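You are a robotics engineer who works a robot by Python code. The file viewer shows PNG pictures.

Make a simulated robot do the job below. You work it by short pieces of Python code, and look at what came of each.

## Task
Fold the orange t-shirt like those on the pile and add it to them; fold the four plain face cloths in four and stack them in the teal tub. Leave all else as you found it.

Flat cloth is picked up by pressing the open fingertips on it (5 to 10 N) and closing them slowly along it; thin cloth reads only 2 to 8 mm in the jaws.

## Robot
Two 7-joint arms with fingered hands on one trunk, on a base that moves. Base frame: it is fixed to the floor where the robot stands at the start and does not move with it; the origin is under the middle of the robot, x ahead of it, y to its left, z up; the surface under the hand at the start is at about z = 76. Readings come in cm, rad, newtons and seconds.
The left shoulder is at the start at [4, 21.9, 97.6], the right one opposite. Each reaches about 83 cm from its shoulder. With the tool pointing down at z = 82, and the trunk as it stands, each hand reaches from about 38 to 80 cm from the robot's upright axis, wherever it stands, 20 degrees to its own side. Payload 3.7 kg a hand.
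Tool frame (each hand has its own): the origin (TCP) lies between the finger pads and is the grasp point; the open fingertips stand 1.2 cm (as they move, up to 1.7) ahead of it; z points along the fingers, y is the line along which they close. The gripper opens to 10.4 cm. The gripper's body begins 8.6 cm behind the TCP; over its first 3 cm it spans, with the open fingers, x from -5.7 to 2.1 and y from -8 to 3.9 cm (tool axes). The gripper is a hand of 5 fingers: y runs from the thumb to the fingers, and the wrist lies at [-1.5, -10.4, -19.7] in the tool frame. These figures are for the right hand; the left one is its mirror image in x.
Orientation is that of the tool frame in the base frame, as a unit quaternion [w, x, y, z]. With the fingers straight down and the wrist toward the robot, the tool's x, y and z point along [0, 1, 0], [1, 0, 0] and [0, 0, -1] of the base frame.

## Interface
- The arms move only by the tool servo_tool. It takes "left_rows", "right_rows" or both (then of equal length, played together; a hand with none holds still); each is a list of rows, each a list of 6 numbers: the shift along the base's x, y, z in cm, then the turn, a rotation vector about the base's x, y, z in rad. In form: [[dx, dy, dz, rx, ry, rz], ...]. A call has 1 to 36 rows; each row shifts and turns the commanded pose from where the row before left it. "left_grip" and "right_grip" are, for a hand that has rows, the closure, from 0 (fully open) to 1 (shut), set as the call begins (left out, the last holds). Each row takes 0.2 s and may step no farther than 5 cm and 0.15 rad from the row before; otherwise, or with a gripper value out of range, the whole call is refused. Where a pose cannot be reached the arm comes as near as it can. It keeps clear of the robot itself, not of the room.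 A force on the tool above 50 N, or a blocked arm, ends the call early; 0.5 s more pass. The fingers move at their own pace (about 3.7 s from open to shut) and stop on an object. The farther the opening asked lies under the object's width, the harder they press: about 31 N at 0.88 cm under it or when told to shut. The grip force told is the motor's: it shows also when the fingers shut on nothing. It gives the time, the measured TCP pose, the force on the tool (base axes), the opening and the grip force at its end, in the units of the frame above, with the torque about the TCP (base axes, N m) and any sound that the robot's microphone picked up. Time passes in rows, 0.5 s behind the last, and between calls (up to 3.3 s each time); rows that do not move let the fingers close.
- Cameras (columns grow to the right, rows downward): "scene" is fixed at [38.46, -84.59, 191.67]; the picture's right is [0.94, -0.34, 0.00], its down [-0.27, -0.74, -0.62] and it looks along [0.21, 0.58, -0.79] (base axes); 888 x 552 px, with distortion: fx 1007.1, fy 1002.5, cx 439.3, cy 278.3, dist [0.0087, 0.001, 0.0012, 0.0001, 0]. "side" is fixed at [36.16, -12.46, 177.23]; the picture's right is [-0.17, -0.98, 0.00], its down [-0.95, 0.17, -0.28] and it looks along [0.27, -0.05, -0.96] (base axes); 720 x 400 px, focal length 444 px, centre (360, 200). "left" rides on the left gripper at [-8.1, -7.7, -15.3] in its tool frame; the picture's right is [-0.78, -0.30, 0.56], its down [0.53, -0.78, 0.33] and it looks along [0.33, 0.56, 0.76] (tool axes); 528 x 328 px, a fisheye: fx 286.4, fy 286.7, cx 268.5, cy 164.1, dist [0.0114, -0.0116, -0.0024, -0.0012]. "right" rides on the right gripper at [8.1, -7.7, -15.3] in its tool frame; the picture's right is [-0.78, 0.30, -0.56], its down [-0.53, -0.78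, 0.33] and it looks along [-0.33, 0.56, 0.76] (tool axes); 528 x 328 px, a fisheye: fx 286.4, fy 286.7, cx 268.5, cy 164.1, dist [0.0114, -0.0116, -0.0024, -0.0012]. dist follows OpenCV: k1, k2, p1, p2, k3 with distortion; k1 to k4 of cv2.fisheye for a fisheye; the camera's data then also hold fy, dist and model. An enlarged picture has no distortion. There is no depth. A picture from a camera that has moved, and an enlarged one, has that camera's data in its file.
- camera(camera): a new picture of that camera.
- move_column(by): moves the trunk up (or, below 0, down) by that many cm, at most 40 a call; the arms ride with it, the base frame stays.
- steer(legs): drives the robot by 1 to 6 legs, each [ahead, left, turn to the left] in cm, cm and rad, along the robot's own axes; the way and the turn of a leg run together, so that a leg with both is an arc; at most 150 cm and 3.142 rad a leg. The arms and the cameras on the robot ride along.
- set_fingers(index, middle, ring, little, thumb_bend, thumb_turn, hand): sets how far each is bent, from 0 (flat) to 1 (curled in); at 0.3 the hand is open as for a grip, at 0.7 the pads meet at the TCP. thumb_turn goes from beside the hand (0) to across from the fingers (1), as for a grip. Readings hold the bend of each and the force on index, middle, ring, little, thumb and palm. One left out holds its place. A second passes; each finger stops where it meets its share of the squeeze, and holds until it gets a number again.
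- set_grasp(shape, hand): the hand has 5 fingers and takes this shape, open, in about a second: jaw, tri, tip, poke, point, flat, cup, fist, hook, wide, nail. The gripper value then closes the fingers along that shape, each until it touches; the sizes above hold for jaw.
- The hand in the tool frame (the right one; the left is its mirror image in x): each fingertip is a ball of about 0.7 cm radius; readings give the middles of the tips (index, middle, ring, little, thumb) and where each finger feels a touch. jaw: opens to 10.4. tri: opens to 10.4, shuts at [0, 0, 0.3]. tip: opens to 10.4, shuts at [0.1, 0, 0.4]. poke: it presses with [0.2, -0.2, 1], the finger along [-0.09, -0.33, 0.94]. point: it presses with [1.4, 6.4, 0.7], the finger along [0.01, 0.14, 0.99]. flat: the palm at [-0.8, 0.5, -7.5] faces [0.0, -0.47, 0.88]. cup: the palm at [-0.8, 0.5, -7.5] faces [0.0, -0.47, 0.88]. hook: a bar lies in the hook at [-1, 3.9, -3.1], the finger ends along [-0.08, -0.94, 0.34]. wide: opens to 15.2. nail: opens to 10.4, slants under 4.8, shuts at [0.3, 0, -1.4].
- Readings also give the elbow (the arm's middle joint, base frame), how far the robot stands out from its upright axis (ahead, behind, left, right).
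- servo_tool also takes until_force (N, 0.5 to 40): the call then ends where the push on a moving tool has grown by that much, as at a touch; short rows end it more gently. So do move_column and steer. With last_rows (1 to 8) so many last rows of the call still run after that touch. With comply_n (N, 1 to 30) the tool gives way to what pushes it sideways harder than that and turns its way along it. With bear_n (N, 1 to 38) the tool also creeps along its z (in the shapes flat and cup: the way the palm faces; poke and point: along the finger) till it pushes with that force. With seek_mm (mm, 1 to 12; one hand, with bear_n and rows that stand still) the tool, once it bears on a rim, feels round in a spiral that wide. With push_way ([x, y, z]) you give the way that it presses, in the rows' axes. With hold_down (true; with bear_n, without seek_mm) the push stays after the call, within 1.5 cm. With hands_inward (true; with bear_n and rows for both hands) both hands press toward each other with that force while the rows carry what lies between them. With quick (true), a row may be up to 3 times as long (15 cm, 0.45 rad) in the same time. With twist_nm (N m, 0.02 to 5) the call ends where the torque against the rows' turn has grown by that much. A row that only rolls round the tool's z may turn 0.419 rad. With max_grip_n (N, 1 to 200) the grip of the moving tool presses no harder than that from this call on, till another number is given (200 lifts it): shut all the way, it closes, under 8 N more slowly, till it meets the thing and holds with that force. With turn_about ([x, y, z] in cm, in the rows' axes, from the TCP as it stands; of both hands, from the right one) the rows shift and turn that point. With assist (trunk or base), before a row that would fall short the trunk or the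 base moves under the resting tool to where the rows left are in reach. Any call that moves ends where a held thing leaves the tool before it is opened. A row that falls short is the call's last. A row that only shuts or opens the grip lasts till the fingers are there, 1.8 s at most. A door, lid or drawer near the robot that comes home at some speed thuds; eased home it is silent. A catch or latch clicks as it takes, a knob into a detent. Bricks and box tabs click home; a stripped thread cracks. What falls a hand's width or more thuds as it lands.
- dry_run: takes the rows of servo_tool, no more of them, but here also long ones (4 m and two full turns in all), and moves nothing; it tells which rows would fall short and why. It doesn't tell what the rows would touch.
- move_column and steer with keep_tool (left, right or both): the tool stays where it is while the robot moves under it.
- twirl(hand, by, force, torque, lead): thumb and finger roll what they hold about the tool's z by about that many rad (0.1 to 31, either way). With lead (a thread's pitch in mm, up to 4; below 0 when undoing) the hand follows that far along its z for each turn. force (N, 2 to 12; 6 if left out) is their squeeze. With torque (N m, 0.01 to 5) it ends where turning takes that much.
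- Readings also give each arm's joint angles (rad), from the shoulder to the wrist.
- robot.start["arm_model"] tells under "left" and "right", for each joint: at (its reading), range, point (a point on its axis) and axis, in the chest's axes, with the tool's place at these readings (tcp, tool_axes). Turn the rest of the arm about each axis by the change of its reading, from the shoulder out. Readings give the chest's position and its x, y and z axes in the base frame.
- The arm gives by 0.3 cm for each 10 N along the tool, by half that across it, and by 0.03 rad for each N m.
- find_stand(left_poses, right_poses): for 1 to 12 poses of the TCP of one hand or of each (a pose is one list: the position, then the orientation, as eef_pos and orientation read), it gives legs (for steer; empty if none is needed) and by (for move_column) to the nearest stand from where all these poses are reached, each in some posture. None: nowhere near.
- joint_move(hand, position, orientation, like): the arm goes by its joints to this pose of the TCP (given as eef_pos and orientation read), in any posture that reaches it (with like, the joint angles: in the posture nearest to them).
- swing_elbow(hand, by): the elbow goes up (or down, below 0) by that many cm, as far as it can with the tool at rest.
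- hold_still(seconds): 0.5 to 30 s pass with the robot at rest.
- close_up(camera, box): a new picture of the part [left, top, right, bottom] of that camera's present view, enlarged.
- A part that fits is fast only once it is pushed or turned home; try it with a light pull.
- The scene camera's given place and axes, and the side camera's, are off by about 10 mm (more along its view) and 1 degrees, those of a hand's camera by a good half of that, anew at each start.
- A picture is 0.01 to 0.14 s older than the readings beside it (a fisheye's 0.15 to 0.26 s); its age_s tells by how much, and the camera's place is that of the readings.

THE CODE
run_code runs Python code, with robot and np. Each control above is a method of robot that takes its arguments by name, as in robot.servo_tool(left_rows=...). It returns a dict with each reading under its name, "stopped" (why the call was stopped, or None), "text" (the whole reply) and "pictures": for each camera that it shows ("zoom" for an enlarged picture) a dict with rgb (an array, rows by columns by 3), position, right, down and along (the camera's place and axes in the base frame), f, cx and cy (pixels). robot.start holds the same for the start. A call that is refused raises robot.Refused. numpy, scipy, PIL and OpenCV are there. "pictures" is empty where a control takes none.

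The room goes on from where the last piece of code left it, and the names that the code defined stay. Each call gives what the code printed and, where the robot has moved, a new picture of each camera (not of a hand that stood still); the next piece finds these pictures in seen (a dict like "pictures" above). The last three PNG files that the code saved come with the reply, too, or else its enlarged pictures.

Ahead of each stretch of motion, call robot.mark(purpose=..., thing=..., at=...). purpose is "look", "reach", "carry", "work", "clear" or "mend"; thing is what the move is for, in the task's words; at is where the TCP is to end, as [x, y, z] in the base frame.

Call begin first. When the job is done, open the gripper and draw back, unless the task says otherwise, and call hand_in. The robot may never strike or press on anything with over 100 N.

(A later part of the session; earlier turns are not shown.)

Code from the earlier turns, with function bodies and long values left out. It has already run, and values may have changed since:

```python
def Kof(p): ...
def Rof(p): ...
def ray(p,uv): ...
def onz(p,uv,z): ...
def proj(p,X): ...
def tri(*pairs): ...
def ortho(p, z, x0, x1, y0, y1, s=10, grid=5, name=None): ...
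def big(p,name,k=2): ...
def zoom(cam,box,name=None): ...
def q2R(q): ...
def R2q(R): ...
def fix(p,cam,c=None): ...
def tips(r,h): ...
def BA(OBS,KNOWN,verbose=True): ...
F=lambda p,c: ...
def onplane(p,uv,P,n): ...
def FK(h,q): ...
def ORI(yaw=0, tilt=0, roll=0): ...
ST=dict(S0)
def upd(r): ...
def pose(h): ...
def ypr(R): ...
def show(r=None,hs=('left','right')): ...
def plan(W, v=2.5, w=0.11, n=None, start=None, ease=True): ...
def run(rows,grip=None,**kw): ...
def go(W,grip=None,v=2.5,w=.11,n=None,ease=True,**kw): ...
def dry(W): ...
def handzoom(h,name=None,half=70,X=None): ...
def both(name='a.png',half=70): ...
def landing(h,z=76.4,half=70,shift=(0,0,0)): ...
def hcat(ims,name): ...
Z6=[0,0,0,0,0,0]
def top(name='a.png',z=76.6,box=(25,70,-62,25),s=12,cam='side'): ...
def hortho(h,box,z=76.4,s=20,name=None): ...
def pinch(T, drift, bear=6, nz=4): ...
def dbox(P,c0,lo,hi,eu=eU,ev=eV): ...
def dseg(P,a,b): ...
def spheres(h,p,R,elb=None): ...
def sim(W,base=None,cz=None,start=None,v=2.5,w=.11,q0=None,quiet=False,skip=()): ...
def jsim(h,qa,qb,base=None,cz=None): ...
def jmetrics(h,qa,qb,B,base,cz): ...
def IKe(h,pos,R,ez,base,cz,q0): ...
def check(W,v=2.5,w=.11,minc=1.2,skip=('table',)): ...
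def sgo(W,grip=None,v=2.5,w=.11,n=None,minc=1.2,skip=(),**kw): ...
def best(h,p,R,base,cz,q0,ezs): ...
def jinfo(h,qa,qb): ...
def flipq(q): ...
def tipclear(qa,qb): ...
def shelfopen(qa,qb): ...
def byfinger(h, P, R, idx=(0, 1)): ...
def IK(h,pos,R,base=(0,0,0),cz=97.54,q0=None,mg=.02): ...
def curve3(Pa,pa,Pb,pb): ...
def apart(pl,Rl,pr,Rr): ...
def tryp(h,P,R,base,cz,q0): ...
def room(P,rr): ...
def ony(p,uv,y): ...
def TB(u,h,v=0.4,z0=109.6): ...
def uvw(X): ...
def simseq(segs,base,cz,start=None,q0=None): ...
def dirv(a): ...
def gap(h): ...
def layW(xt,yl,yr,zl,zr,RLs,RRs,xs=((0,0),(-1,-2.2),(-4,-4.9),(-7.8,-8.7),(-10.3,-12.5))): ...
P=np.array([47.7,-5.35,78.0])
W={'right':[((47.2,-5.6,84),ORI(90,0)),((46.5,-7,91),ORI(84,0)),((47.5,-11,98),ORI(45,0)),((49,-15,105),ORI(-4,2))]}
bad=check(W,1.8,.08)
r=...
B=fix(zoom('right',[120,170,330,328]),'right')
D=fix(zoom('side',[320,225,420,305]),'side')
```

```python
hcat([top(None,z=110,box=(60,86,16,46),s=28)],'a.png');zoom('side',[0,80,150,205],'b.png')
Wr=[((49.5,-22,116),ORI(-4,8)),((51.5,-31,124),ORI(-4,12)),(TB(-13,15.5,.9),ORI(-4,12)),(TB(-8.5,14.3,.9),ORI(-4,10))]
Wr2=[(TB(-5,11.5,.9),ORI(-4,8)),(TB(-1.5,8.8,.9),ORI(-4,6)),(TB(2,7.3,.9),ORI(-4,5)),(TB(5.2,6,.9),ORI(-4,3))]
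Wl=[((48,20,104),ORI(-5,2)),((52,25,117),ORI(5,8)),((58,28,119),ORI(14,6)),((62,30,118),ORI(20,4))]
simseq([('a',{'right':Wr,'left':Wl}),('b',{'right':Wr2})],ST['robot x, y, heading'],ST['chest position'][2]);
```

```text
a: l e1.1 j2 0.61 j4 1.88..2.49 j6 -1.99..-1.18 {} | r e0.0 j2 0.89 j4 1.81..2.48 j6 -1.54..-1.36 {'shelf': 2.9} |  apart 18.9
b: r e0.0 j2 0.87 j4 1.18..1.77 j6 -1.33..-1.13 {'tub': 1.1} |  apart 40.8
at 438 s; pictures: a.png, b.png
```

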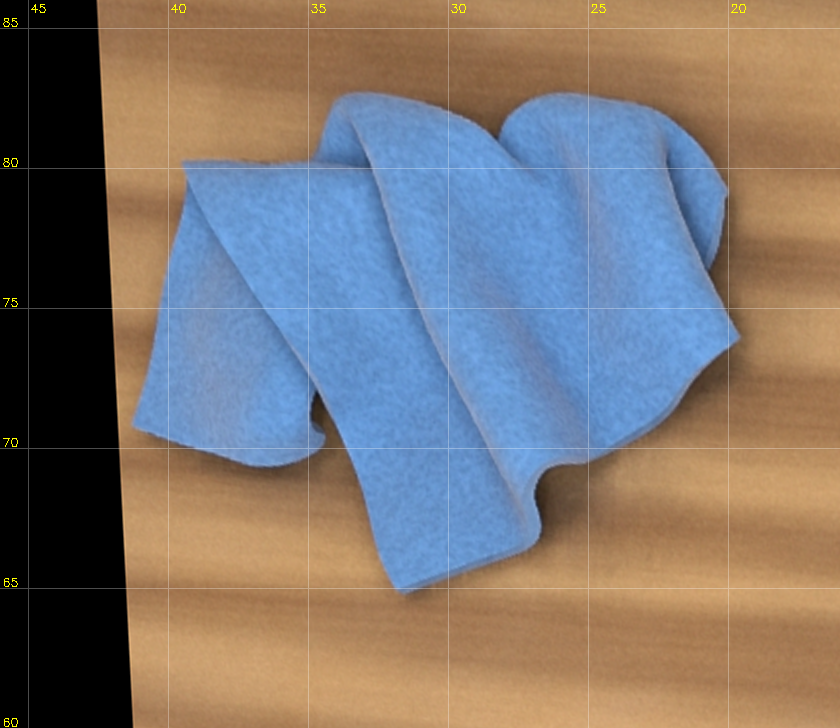

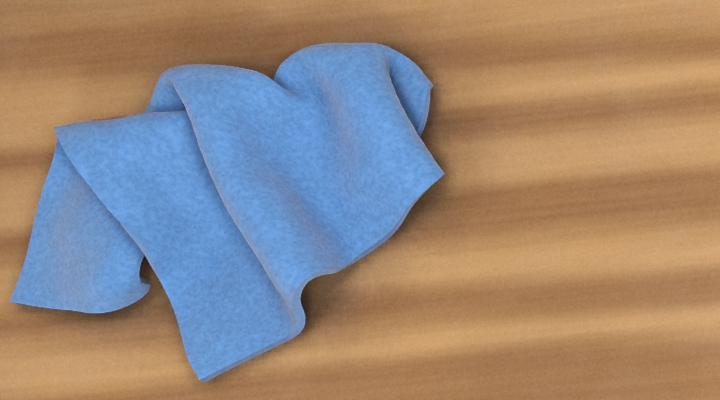

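```python
Wl=[((52,17,103),ORI(-6,-3)),((54,21,116),ORI(3,4)),((60,27,119),ORI(13,5)),((65,30,117.5),ORI(18,2))]
W={'right':Wr,'left':Wl}
sim(W);bad=check(W,2.2,skip=());print(bad)
if not bad:
    robot.mark(purpose='carry',thing='white face cloth',at=TB(5.2,6,.9).tolist())
    r=sgo(W,v=2.2,grip={'left':.66});print(gap('right'))
    r=sgo({'right':Wr2[:2]},v=1.0)
    B=fix(zoom('right',[70,128,330,328]),'right');D=fix(zoom('side',[410,20,600,170]),'side');A=fix(zoom('scene',[440,150,760,420]),'scene')
    hcat([B['rgb'],D['rgb']],'a.png');hcat([A['rgb']],'b.png')
```

```text
left rows 22 ikerr 0.0 {'shelf': (1.3, 8)} q [ 1.95  0.96 -1.62  1.73  1.23 -1.47  1.07] elb [ 33.  47. 130.]
right rows 22 ikerr 0.0 {'shelf': (2.9, 0), 'tub': (5.6, 9)} q [ 2.09  1.22 -1.57  1.81  1.36 -1.36  0.67] elb [ 26. -51. 129.]
hands apart 18.2 2
[]
right [ 61.4  -35.67 123.93] ytr [-4.1 10.2  0.4] F [0.9, -0.1, 1.2] open 0.0 gf 31.3 ff [0.0, 0.0, 0.0, 0.0, 0.0, 0.0] elb [ 26. -51. 129.] q [ 2.1   1.23 -1.57  1.83  1.36 -1.36  0.68]
left [ 64.98  29.98 117.47] ytr [18.2  2.   0.3] F [-0.3, 0.4, -0.2] open 3.56 gf 0.1 ff [0.0, 0.0, 0.0, 0.0, 0.0, 0.0] elb [ 33.  47. 130.] q [ 1.95  0.97 -1.61  1.74  1.23 -1.48  1.07]
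["left joints allow a turn about the tool's z of: [2.269, -1.92]", "right joints allow a turn about the tool's z of: [2.443, -2.094]", 'stops so far: 1']
base [10.37, -0.03, 0.004] chest z 122.34 t 443.5
1.58
right [ 68.35 -36.14 118.37] ytr [-3.9  5.8  0. ] F [0.4, 0.0, 0.3] open 0.0 gf 31.3 ff [0.1, 0.0, 0.0, 0.0, 0.1, 0.1] elb [ 30. -49. 129.] q [ 1.98  1.08 -1.66  1.57  1.35 -1.22  0.61]
["right joints allow a turn about the tool's z of: [2.269, -1.571]", 'stops so far: 1']
base [10.37, -0.03, 0.004] chest z 122.21 t 447.0
at 447 s; pictures: scene, right, left, side, a.png, b.png
```

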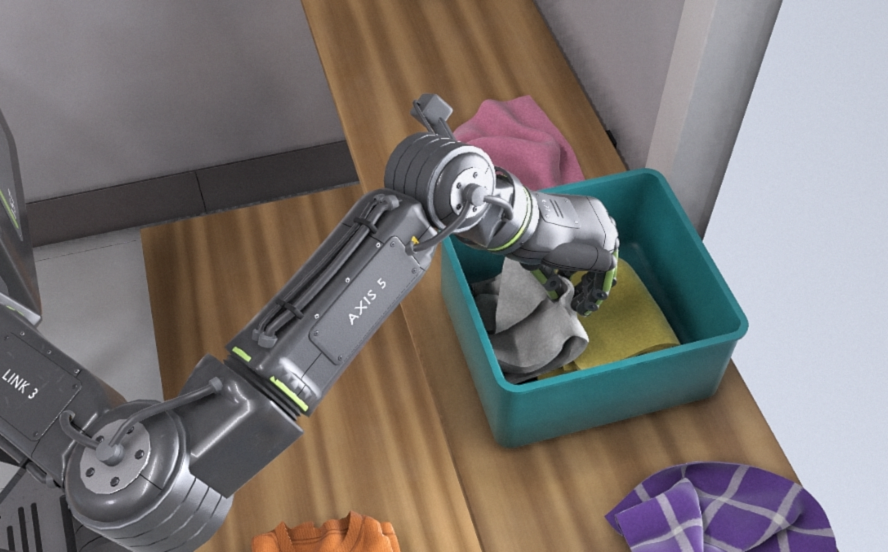

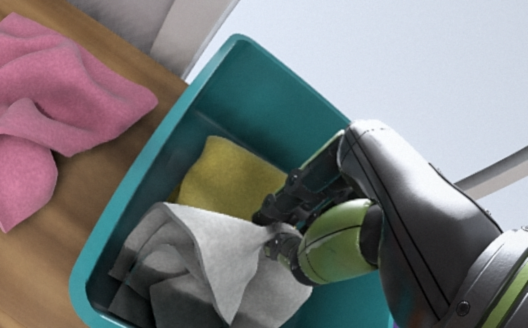

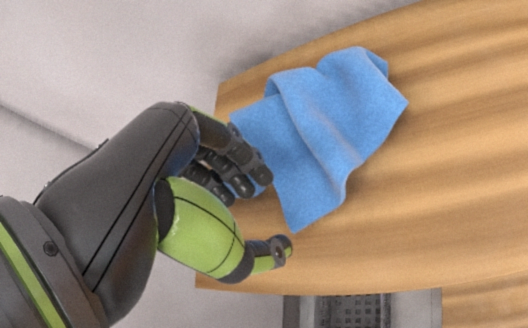

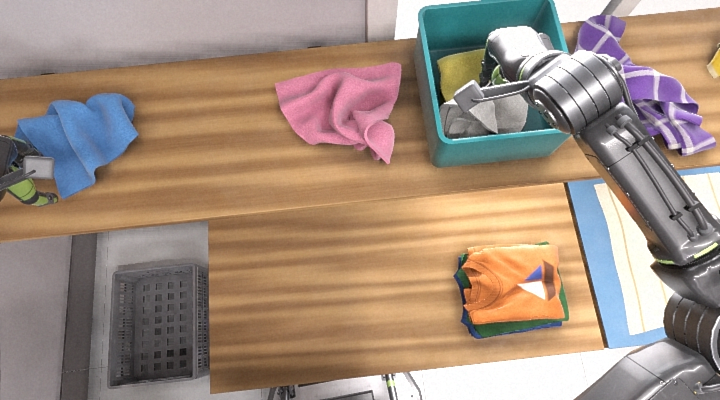

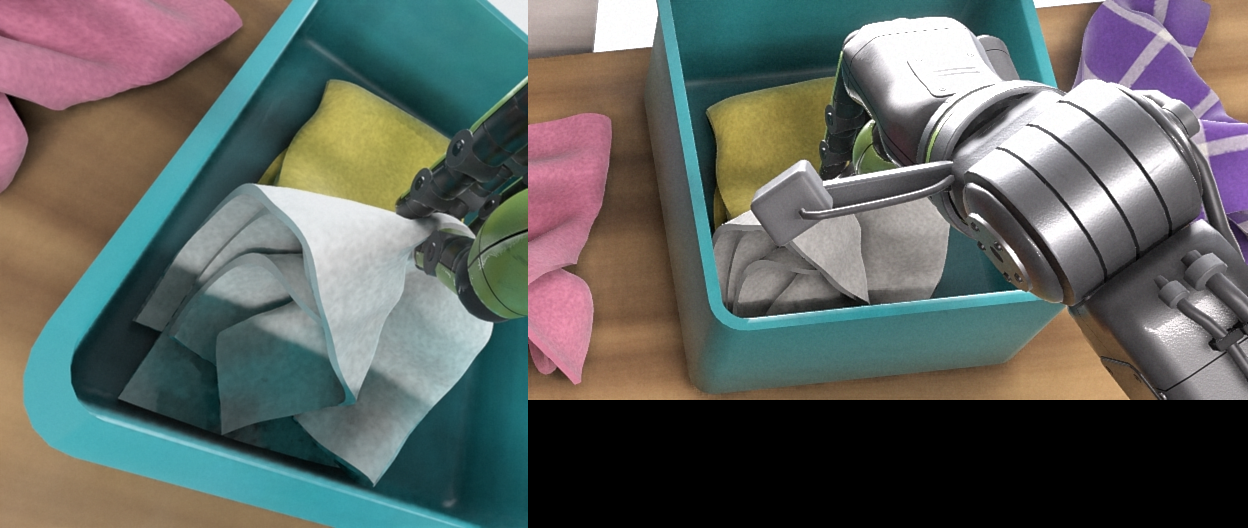

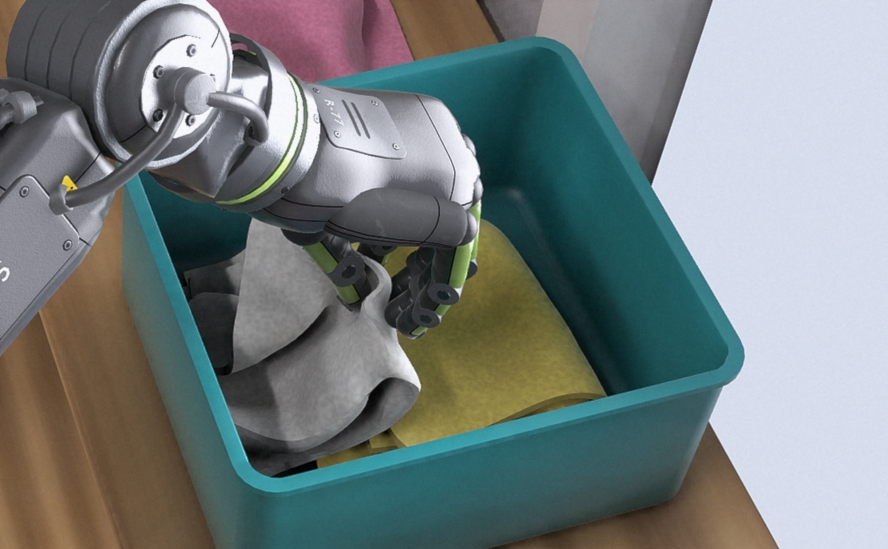

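```python
W={'right':[(TB(1.8,7.2,.9),ORI(-12,5)),(TB(4.6,5.8,.9),ORI(-22,4))]}
sim(W)
r=sgo(W,v=.9,minc=.8)
def tubviews():
    global A,B,D
    B=fix(zoom('right',[70,108,330,328]),'right');D=fix(zoom('side',[410,20,600,170]),'side');A=fix(zoom('scene',[440,150,760,420]),'scene')
    hcat([B['rgb'],D['rgb']],'a.png');hcat([A['rgb']],'b.png')
tubviews()
```

```text
right rows 4 ikerr 0.0 {'wall': (5.7, 3), 'tub': (1.9, 3)} q [ 1.9   0.84 -1.73  1.28  1.22 -1.24  0.87] elb [ 36. -44. 129.]
hands apart 40.5 2
right [ 74.43 -36.65 115.41] ytr [-21.8   3.9  -0.3] F [-0.2, 0.1, 1.0] open 0.0 gf 30.7 ff [0.0, 0.0, 0.0, 0.0, 0.0, 0.0] elb [ 36. -45. 129.] q [ 1.9   0.85 -1.7   1.31  1.21 -1.26  0.88]
["right joints allow a turn about the tool's z of: [1.396, -1.396]", 'stops so far: 1']
base [10.37, -0.03, 0.003] chest z 122.21 t 449.4
at 449 s; pictures: scene, right, side, a.png, b.png
```

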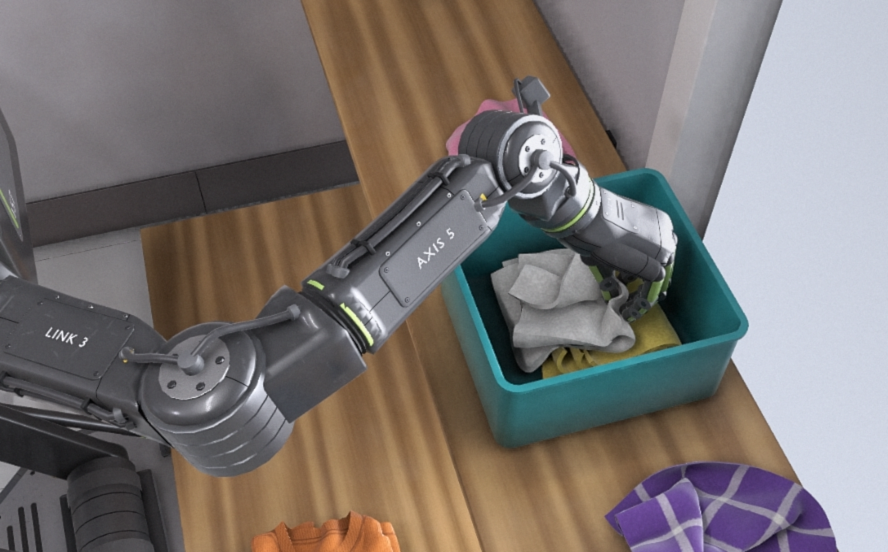

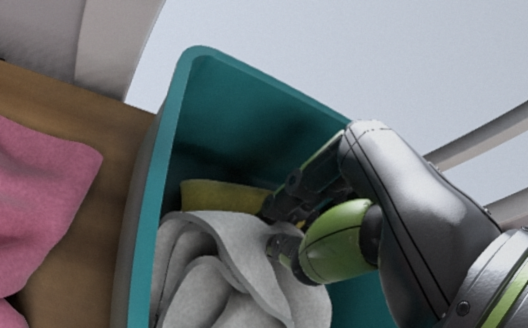

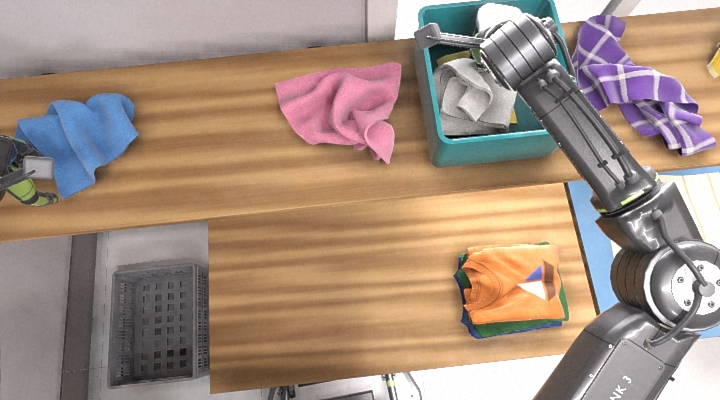

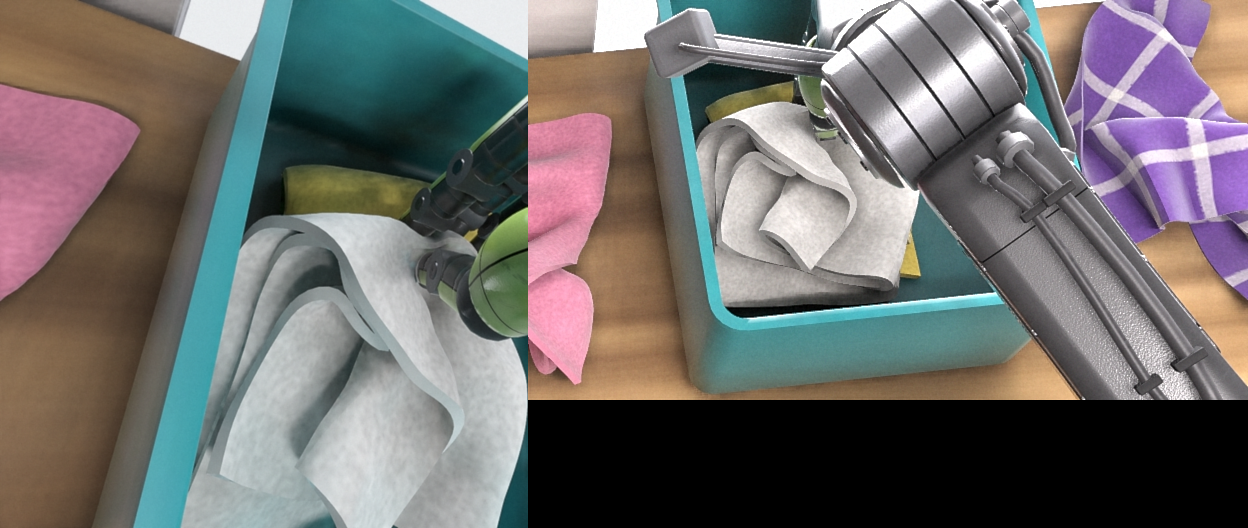

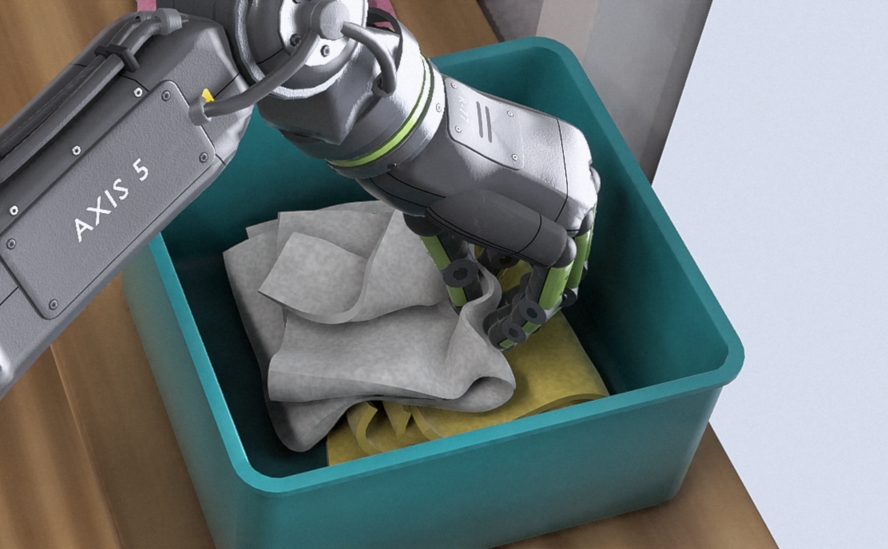

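```python
W={'right':[(TB(2.3,7.8,.9),ORI(-14,4)),(TB(-1.5,11.5,.9),ORI(-6,4)),(TB(-4.5,17,.9),ORI(-4,5)),(TB(-6,23.5,1.5),ORI(-4,8)),((54,-31,133),ORI(-4,8)),((48.5,-20,122),ORI(-4,2)),((47,-14,107),ORI(-4,-6))]}
sim(W);bad=check(W,2,skip=());print(bad)
if not bad:
    robot.mark(purpose='mend',thing='white face cloth',at=[47,-14,107])
    r=sgo(W,v=2.0);print(gap('right'))
    tubviews();zoom('scene',[225,215,385,375],'c.png')
```

```text
right rows 32 ikerr 0.0 {'shelf': (4.5, 31), 'tub': (2.8, 0)} q [ 1.94  0.84 -1.73  2.41  1.28 -1.5   1.66] elb [ 36. -44. 130.]
hands apart 26.9 30
[]
right [ 47.04 -13.86 107.02] ytr [-4.1 -6.   0.4] F [0.0, -0.3, 0.3] open 0.0 gf 30.9 ff [0.0, 0.1, 0.0, 0.1, 0.0, 0.0] elb [ 36. -44. 131.] q [ 1.96  0.83 -1.74  2.42  1.29 -1.49  1.68]
["right joints allow a turn about the tool's z of: [2.094, -4.363]", 'stops so far: 1']
base [10.37, -0.03, 0.004] chest z 122.36 t 459.2
1.3
at 460 s; pictures: scene, right, side, a.png, b.png, c.png
```

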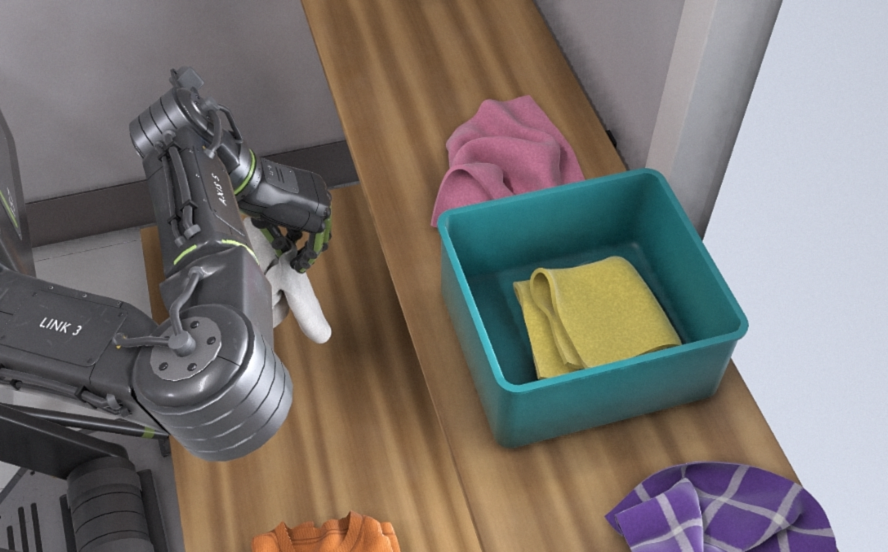

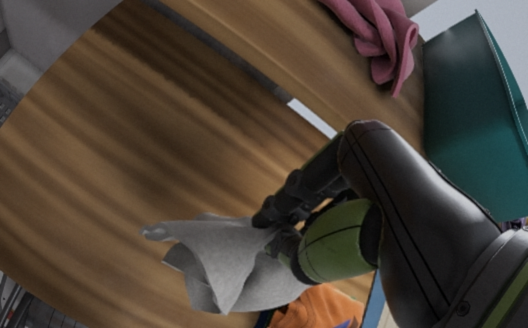

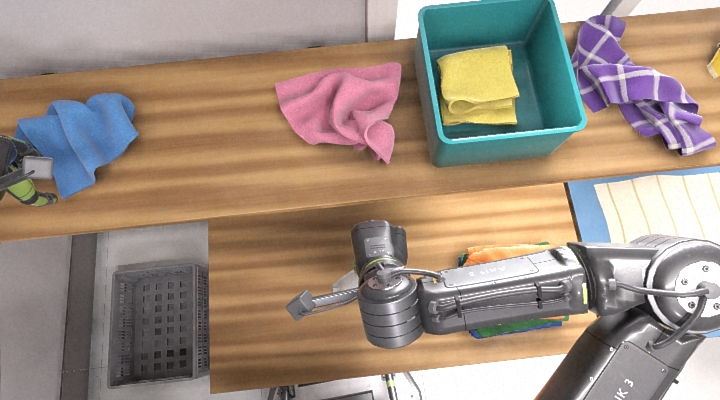

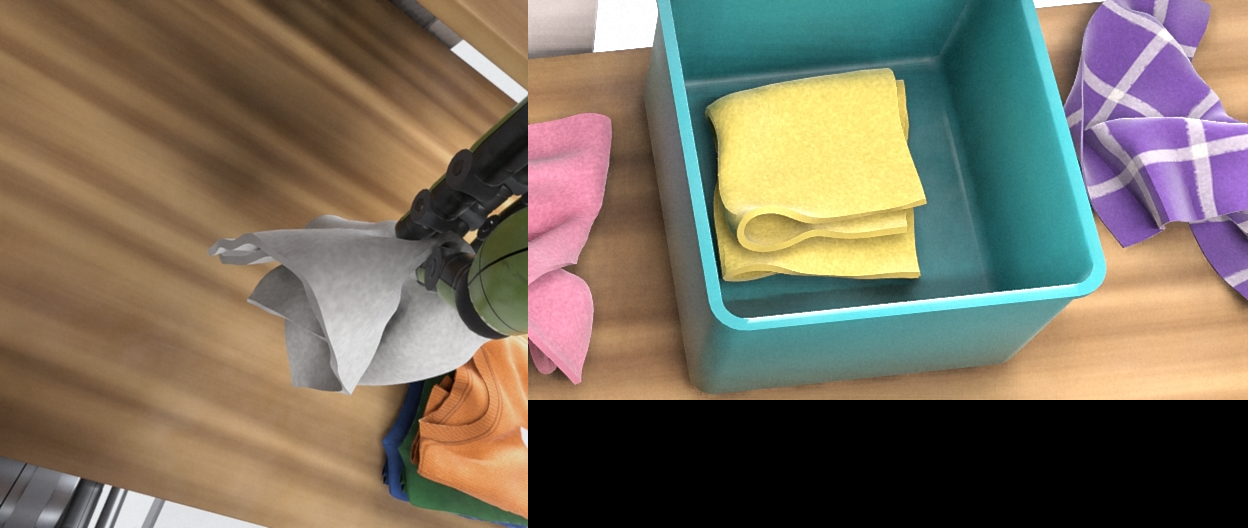

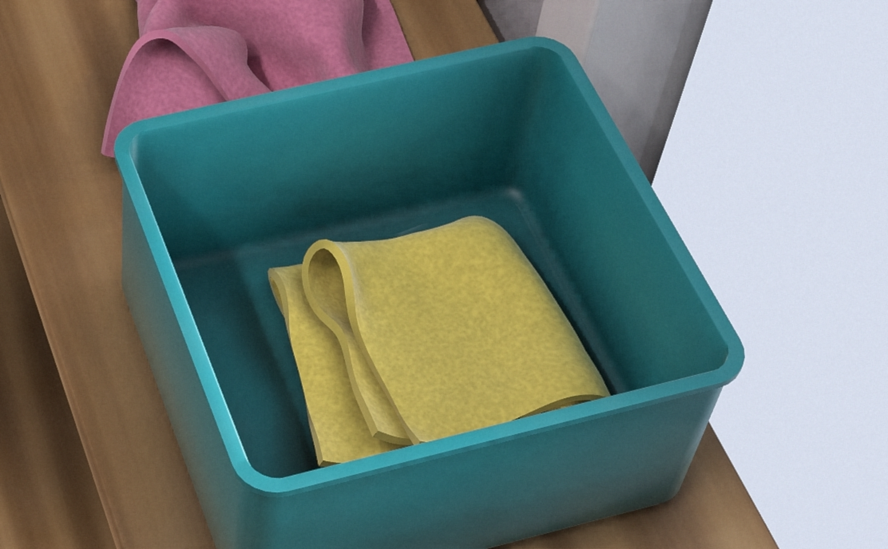

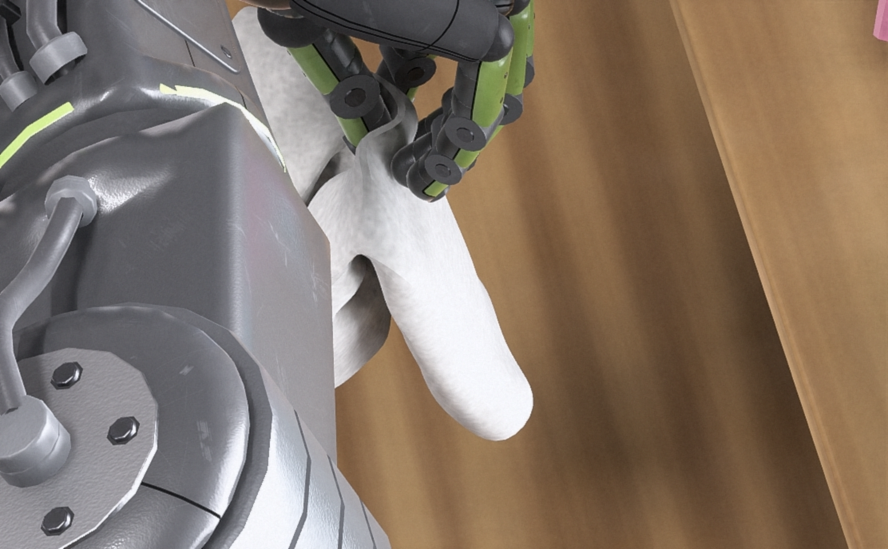

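```python
W={'right':[((41.5,-11,97),ORI(-4,-16)),((38.5,-10,89.3),ORI(-4,-22)),((41.5,-10,87.5),ORI(-4,-22)),((44.5,-10,85.6),ORI(-4,-22)),((48.3,-10,82.6),ORI(-4,-18)),((51,-10,79.8),ORI(-4,-12))]}
sim(W);bad=check(W,1.5);print(bad)
if not bad:
    robot.mark(purpose='mend',thing='white face cloth',at=[51,-10,79.8])
    r=sgo(W,v=1.5,skip=('table',));print(gap('right'))
    zoom('scene',[230,290,410,440],'a.png');zoom('right',[90,130,350,328],'b.png')
    top('c.png',z=77.4,box=(30,62,-26,6),s=20);
```

```text
right rows 18 ikerr 0.0 {'shelf': (5.0, 0), 'table': (5.0, 17)} q [ 1.36  0.53 -2.07  1.91  0.68 -1.14  1.82] elb [ 42. -36. 116.]
hands apart 27.1 0
[]
right [ 50.95 -10.01  79.77] ytr [ -4.  -12.1  -0.3] F [-0.2, -0.7, 0.6] open 0.0 gf 31.2 ff [0.0, 0.1, 0.1, 0.0, 0.0, 0.0] elb [ 42. -36. 116.] q [ 1.37  0.53 -2.08  1.92  0.68 -1.16  1.83]
["right joints allow a turn about the tool's z of: [1.92, -0.873]", 'stops so far: 1']
base [10.37, -0.03, 0.004] chest z 122.3 t 466.2
1.31
at 466 s; pictures: scene, right, side, a.png, b.png, c.png
```

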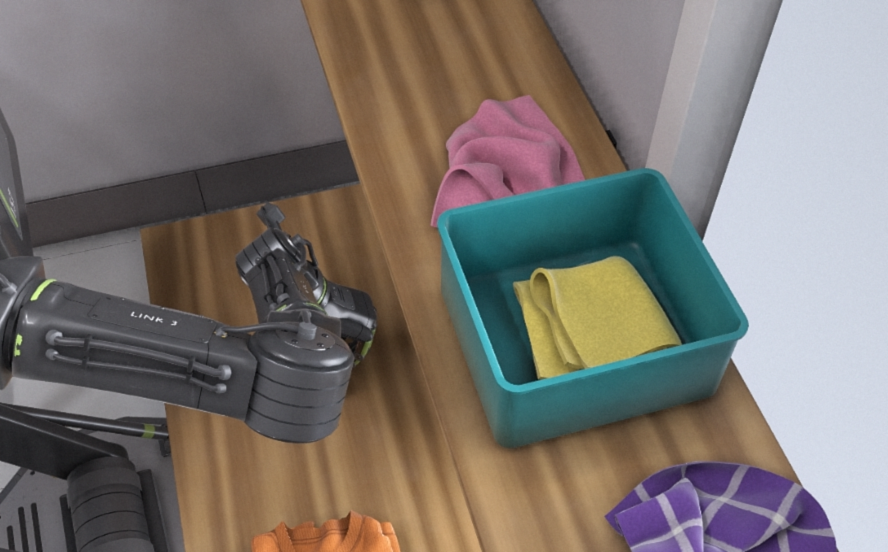

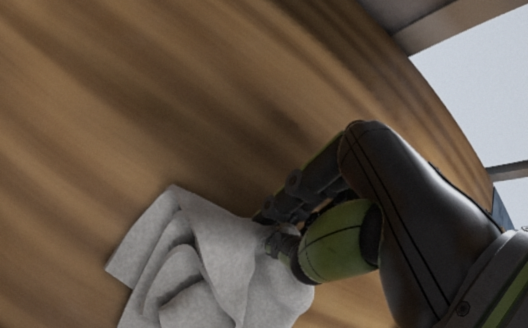

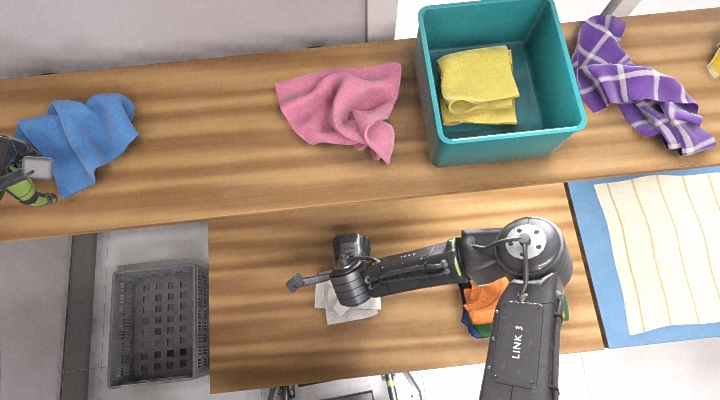

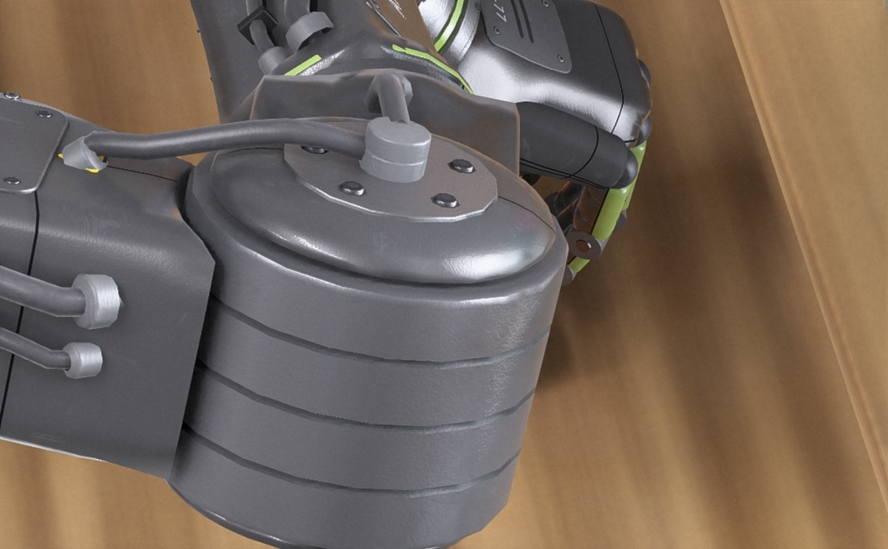

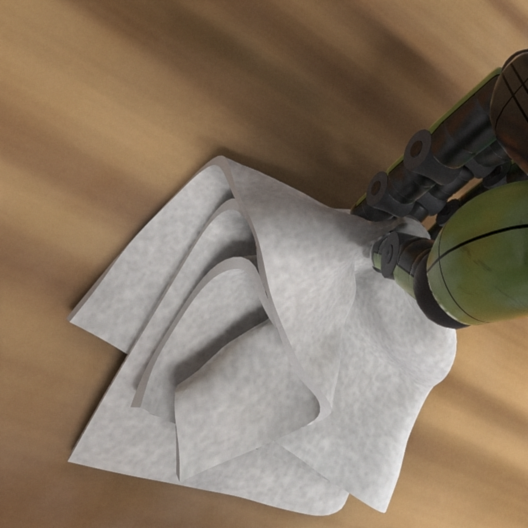

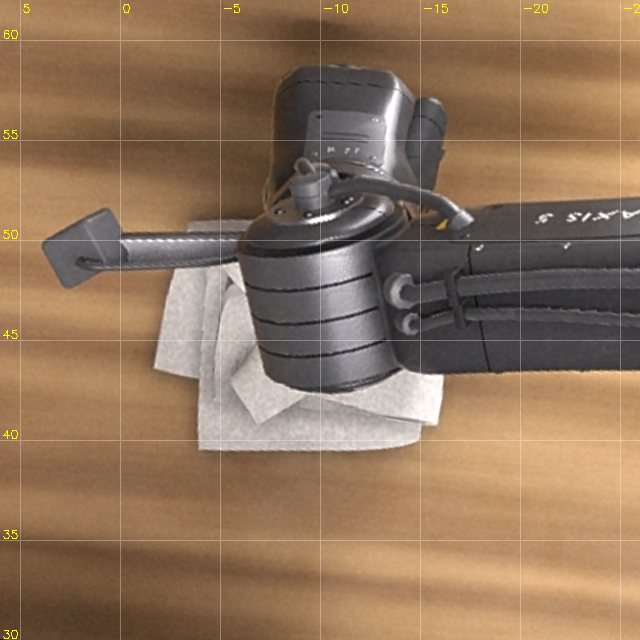

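```python
r=run({'right':[[.15,0,-.25,0,-.02,0]]*3+[[.15,0,0,0,0,0]]*9},grip=.4);show(r,['right'])
r=sgo({'right':[((53,-10.3,83),ORI(-4,-4)),((49,-20,86),ORI(18,6))]},v=2,skip=('table',))
top('c.png',z=77.4,box=(30,62,-26,6),s=20);
B=fix(zoom('right',[0,60,280,328],'b.png'),'right');A=fix(zoom('scene',[230,280,410,430],'a.png'),'scene')
```

```text
right [ 52.74 -10.02  79.01] ytr [-3.8 -8.6  0. ] F [0.0, 0.1, 0.3] open 6.06 gf 0.0 ff [0.0, 0.0, 0.1, 0.1, 0.0, 0.0] elb [ 42. -36. 115.] q [ 1.36  0.52 -2.09  1.88  0.6  -1.13  1.86]
["right joints allow a turn about the tool's z of: [1.92, -1.047]", 'stops so far: 1']
base [10.37, -0.03, 0.004] chest z 122.28 t 468.9
right [ 49.01 -20.04  86.04] ytr [17.7  6.1  0. ] F [0.9, -0.1, 0.3] open 6.06 gf 0.0 ff [0.0, 0.1, 0.0, 0.0, 0.0, 0.1] elb [ 30. -50. 119.] q [ 1.42  1.12 -2.16  2.28  0.12 -0.87  1.54]
["right joints allow a turn about the tool's z of: [1.745, -0.698]", 'stops so far: 1']
base [10.37, -0.03, 0.004] chest z 122.32 t 471.3
at 471 s; pictures: scene, right, side, c.png, b.png, a.png
```

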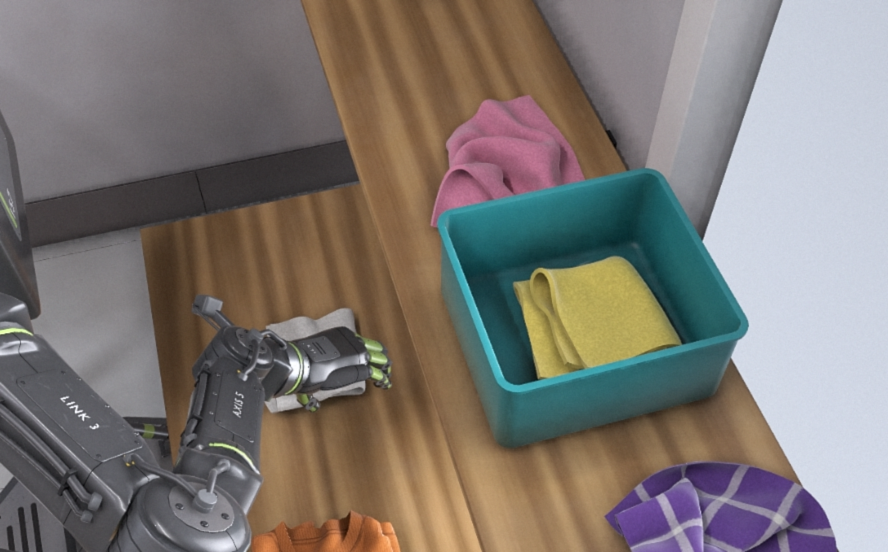

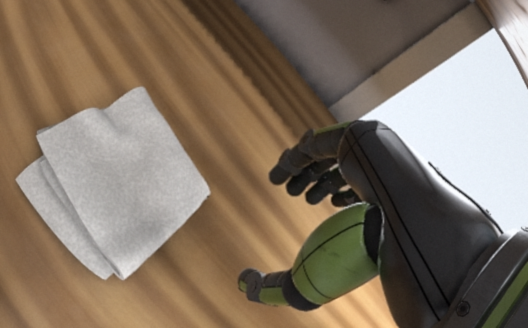

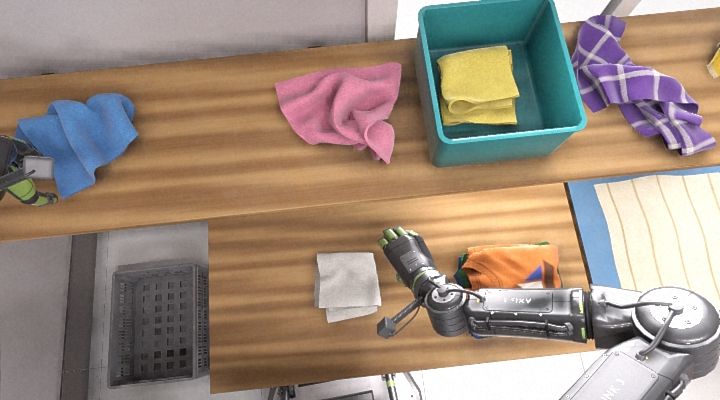

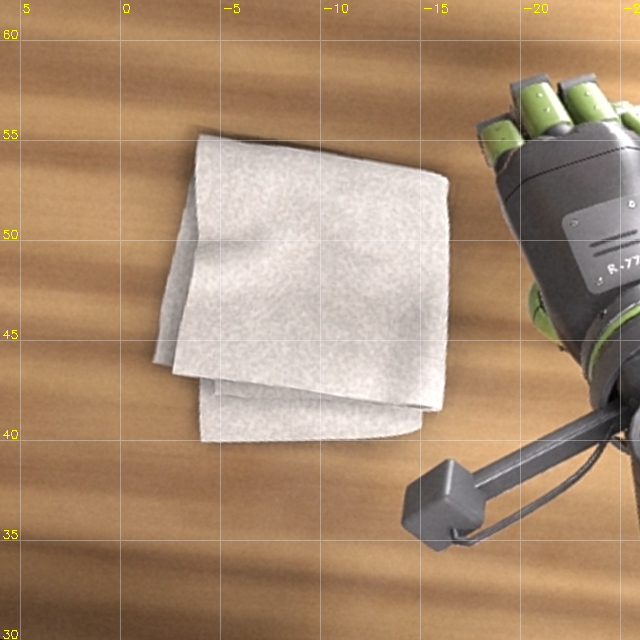

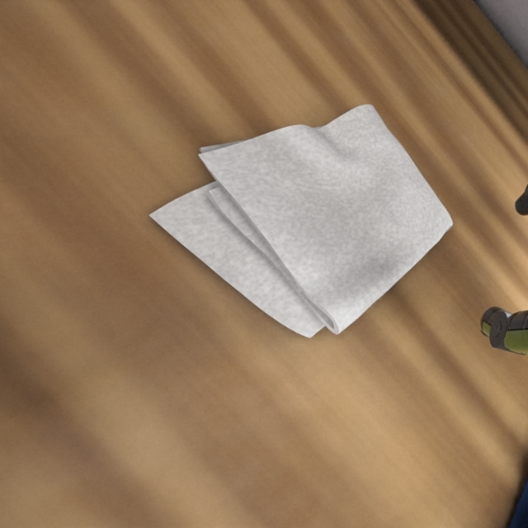

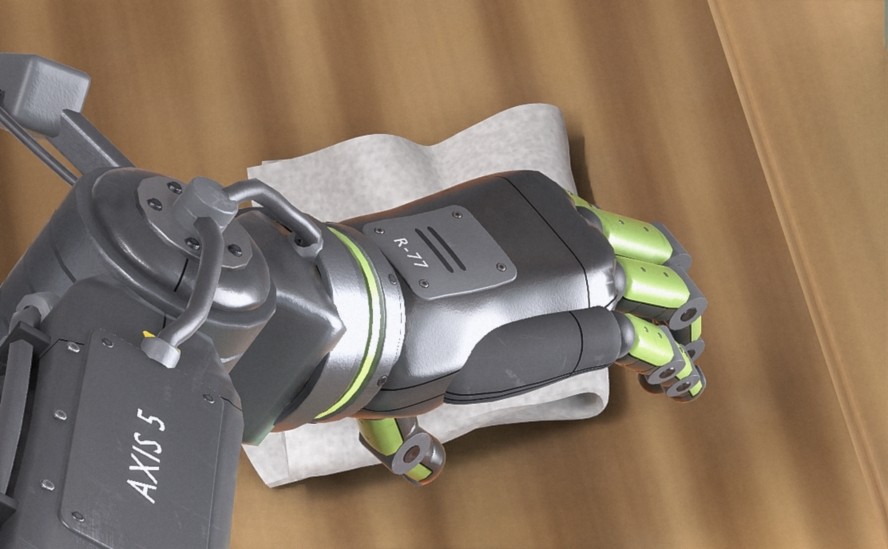

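```python
R=ORI(-5,-11);P=np.array([51.8,-8.7,78.2])
robot.mark(purpose='reach',thing='white face cloth',at=P.tolist())
r=sgo({'right':[(P+[-.3,-2,4.5],ORI(-1,-7)),(P+[0,0,1.5],R),(P,R)]},grip=.42,v=1.6,skip=('table',))
print(tips(ST,'right').round(1))
r=run({'right':[Z6]*4},bear_n=6);show(r,['right'])
a=handzoom('right',None,110)
r=run({'right':[Z6]*11},grip=1.0,bear_n=6);show(r,['right']);print(gap('right'))
hcat([a['rgb'],handzoom('right',None,110)['rgb']],'a.png')
top('c.png',z=77.4,box=(30,62,-26,6),s=20);
```

```text
right [51.79 -8.71 78.17] ytr [ -4.9 -11.   -0.1] F [-0.2, -0.1, 0.4] open 6.01 gf 0.2 ff [0.0, 0.0, 0.1, 0.0, 0.0, 0.0] elb [ 42. -36. 113.] q [ 1.25  0.51 -1.98  1.85  0.62 -1.2   1.79]
["right joints allow a turn about the tool's z of: [1.92, -1.047]", 'stops so far: 1']
base [10.37, -0.03, 0.004] chest z 122.36 t 474.1
[[ 55.4  -8.4  77.2]
 [ 55.2 -10.   77. ]
 [ 55.3 -11.7  77.4]
 [ 55.4 -13.3  78.7]
 [ 47.9  -8.4  78.7]]
right [51.78 -8.65 77.68] ytr [ -4.8 -10.5   0.1] F [-0.5, -0.8, 7.5] open 6.22 gf 0.1 ff [6.1, 0.0, 0.0, 0.0, 0.0, 0.1] elb [ 42. -36. 112.] q [ 1.24  0.5  -1.98  1.84  0.59 -1.19  1.8 ]
["right joints allow a turn about the tool's z of: [1.92, -1.047]", 'stops so far: 1']
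base [10.37, -0.03, 0.003] chest z 122.38 t 475.4
right [51.55 -8.58 77.48] ytr [ -4.7 -11.2   0. ] F [-1.8, -0.1, 6.6] open 0.0 gf 31.1 ff [0.0, 0.0, 0.1, 0.1, 0.0, 0.1] elb [ 41. -36. 112.] q [ 1.23  0.5  -1.98  1.84  0.6  -1.19  1.79]
["right joints allow a turn about the tool's z of: [1.92, -1.047]", 'stops so far: 1']
base [10.37, -0.03, 0.004] chest z 122.38 t 480.1
2.38
at 480 s; pictures: scene, right, side, a.png, c.png
```

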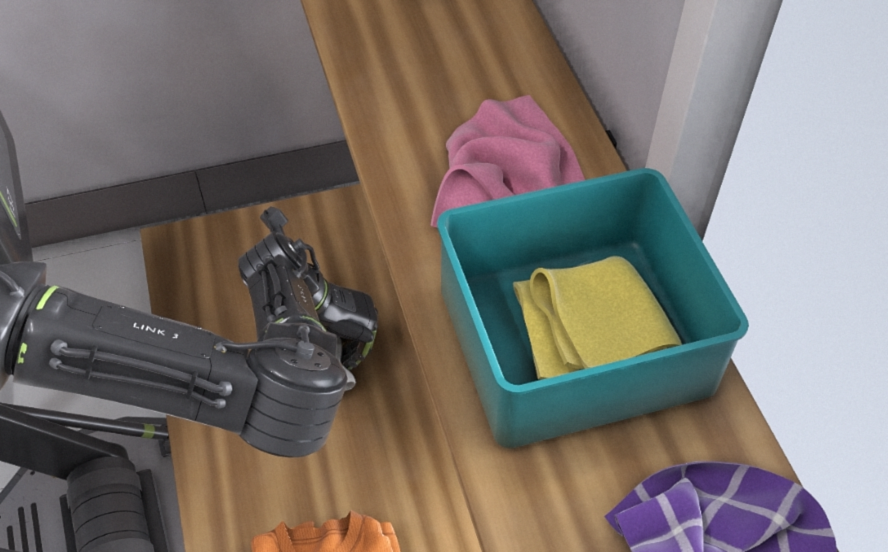

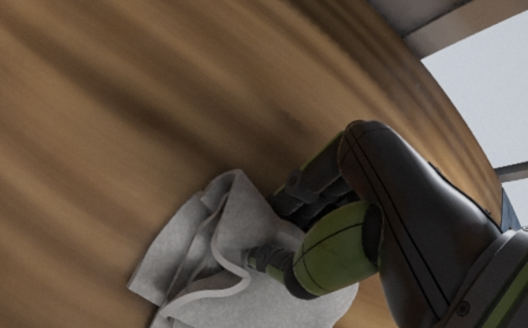

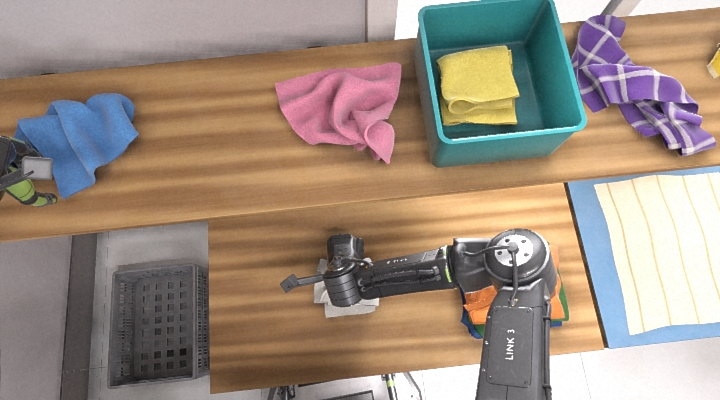

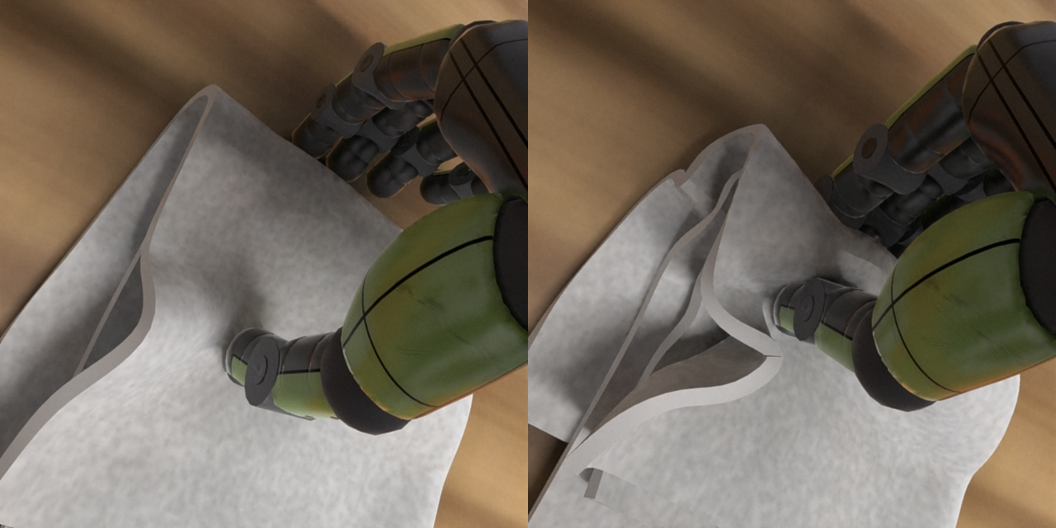

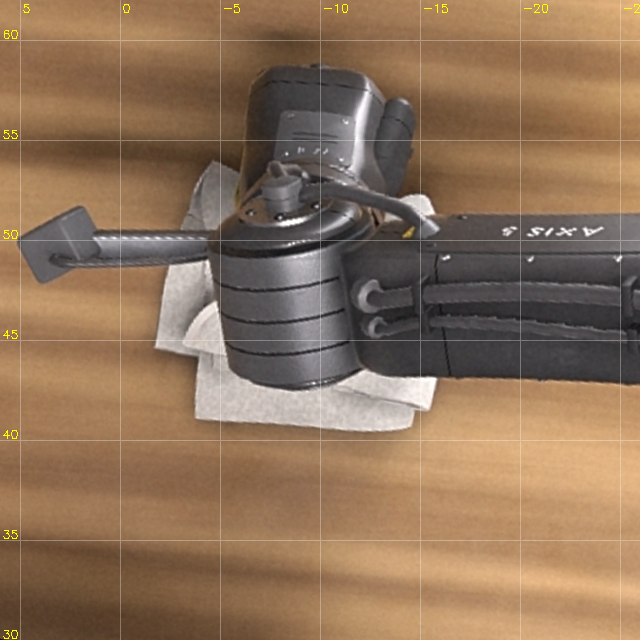

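```python
W={'right':[((49.8,-9,83),ORI(-5,-9)),((47.5,-11,92),ORI(-4,-4)),((49.5,-17,106),ORI(-4,2))]}
robot.mark(purpose='carry',thing='white face cloth',at=TB(3.5,5.5,2.3).tolist())
r=sgo(W,v=1.8,skip=('table',));print(gap('right'))
A=fix(zoom('scene',[245,235,385,375],'a.png'),'scene');B=fix(zoom('right',[110,140,330,328]),'right');D=fix(zoom('side',[320,225,440,305]),'side');hcat([B['rgb'],D['rgb']],'b.png')
```

```text
right [ 49.62 -17.09 105.85] ytr [-4.1  2.3 -0.1] F [0.6, -0.1, 0.1] open 0.0 gf 30.8 ff [0.1, 0.0, 0.0, 0.1, 0.0, 0.0] elb [ 34. -47. 127.] q [ 1.79  0.96 -1.68  2.47  1.02 -1.54  1.61]
["right joints allow a turn about the tool's z of: [1.396, -4.363]", 'stops so far: 1']
base [10.37, -0.03, 0.004] chest z 122.4 t 484.9
2.44
at 485 s; pictures: scene, right, side, a.png, b.png
```

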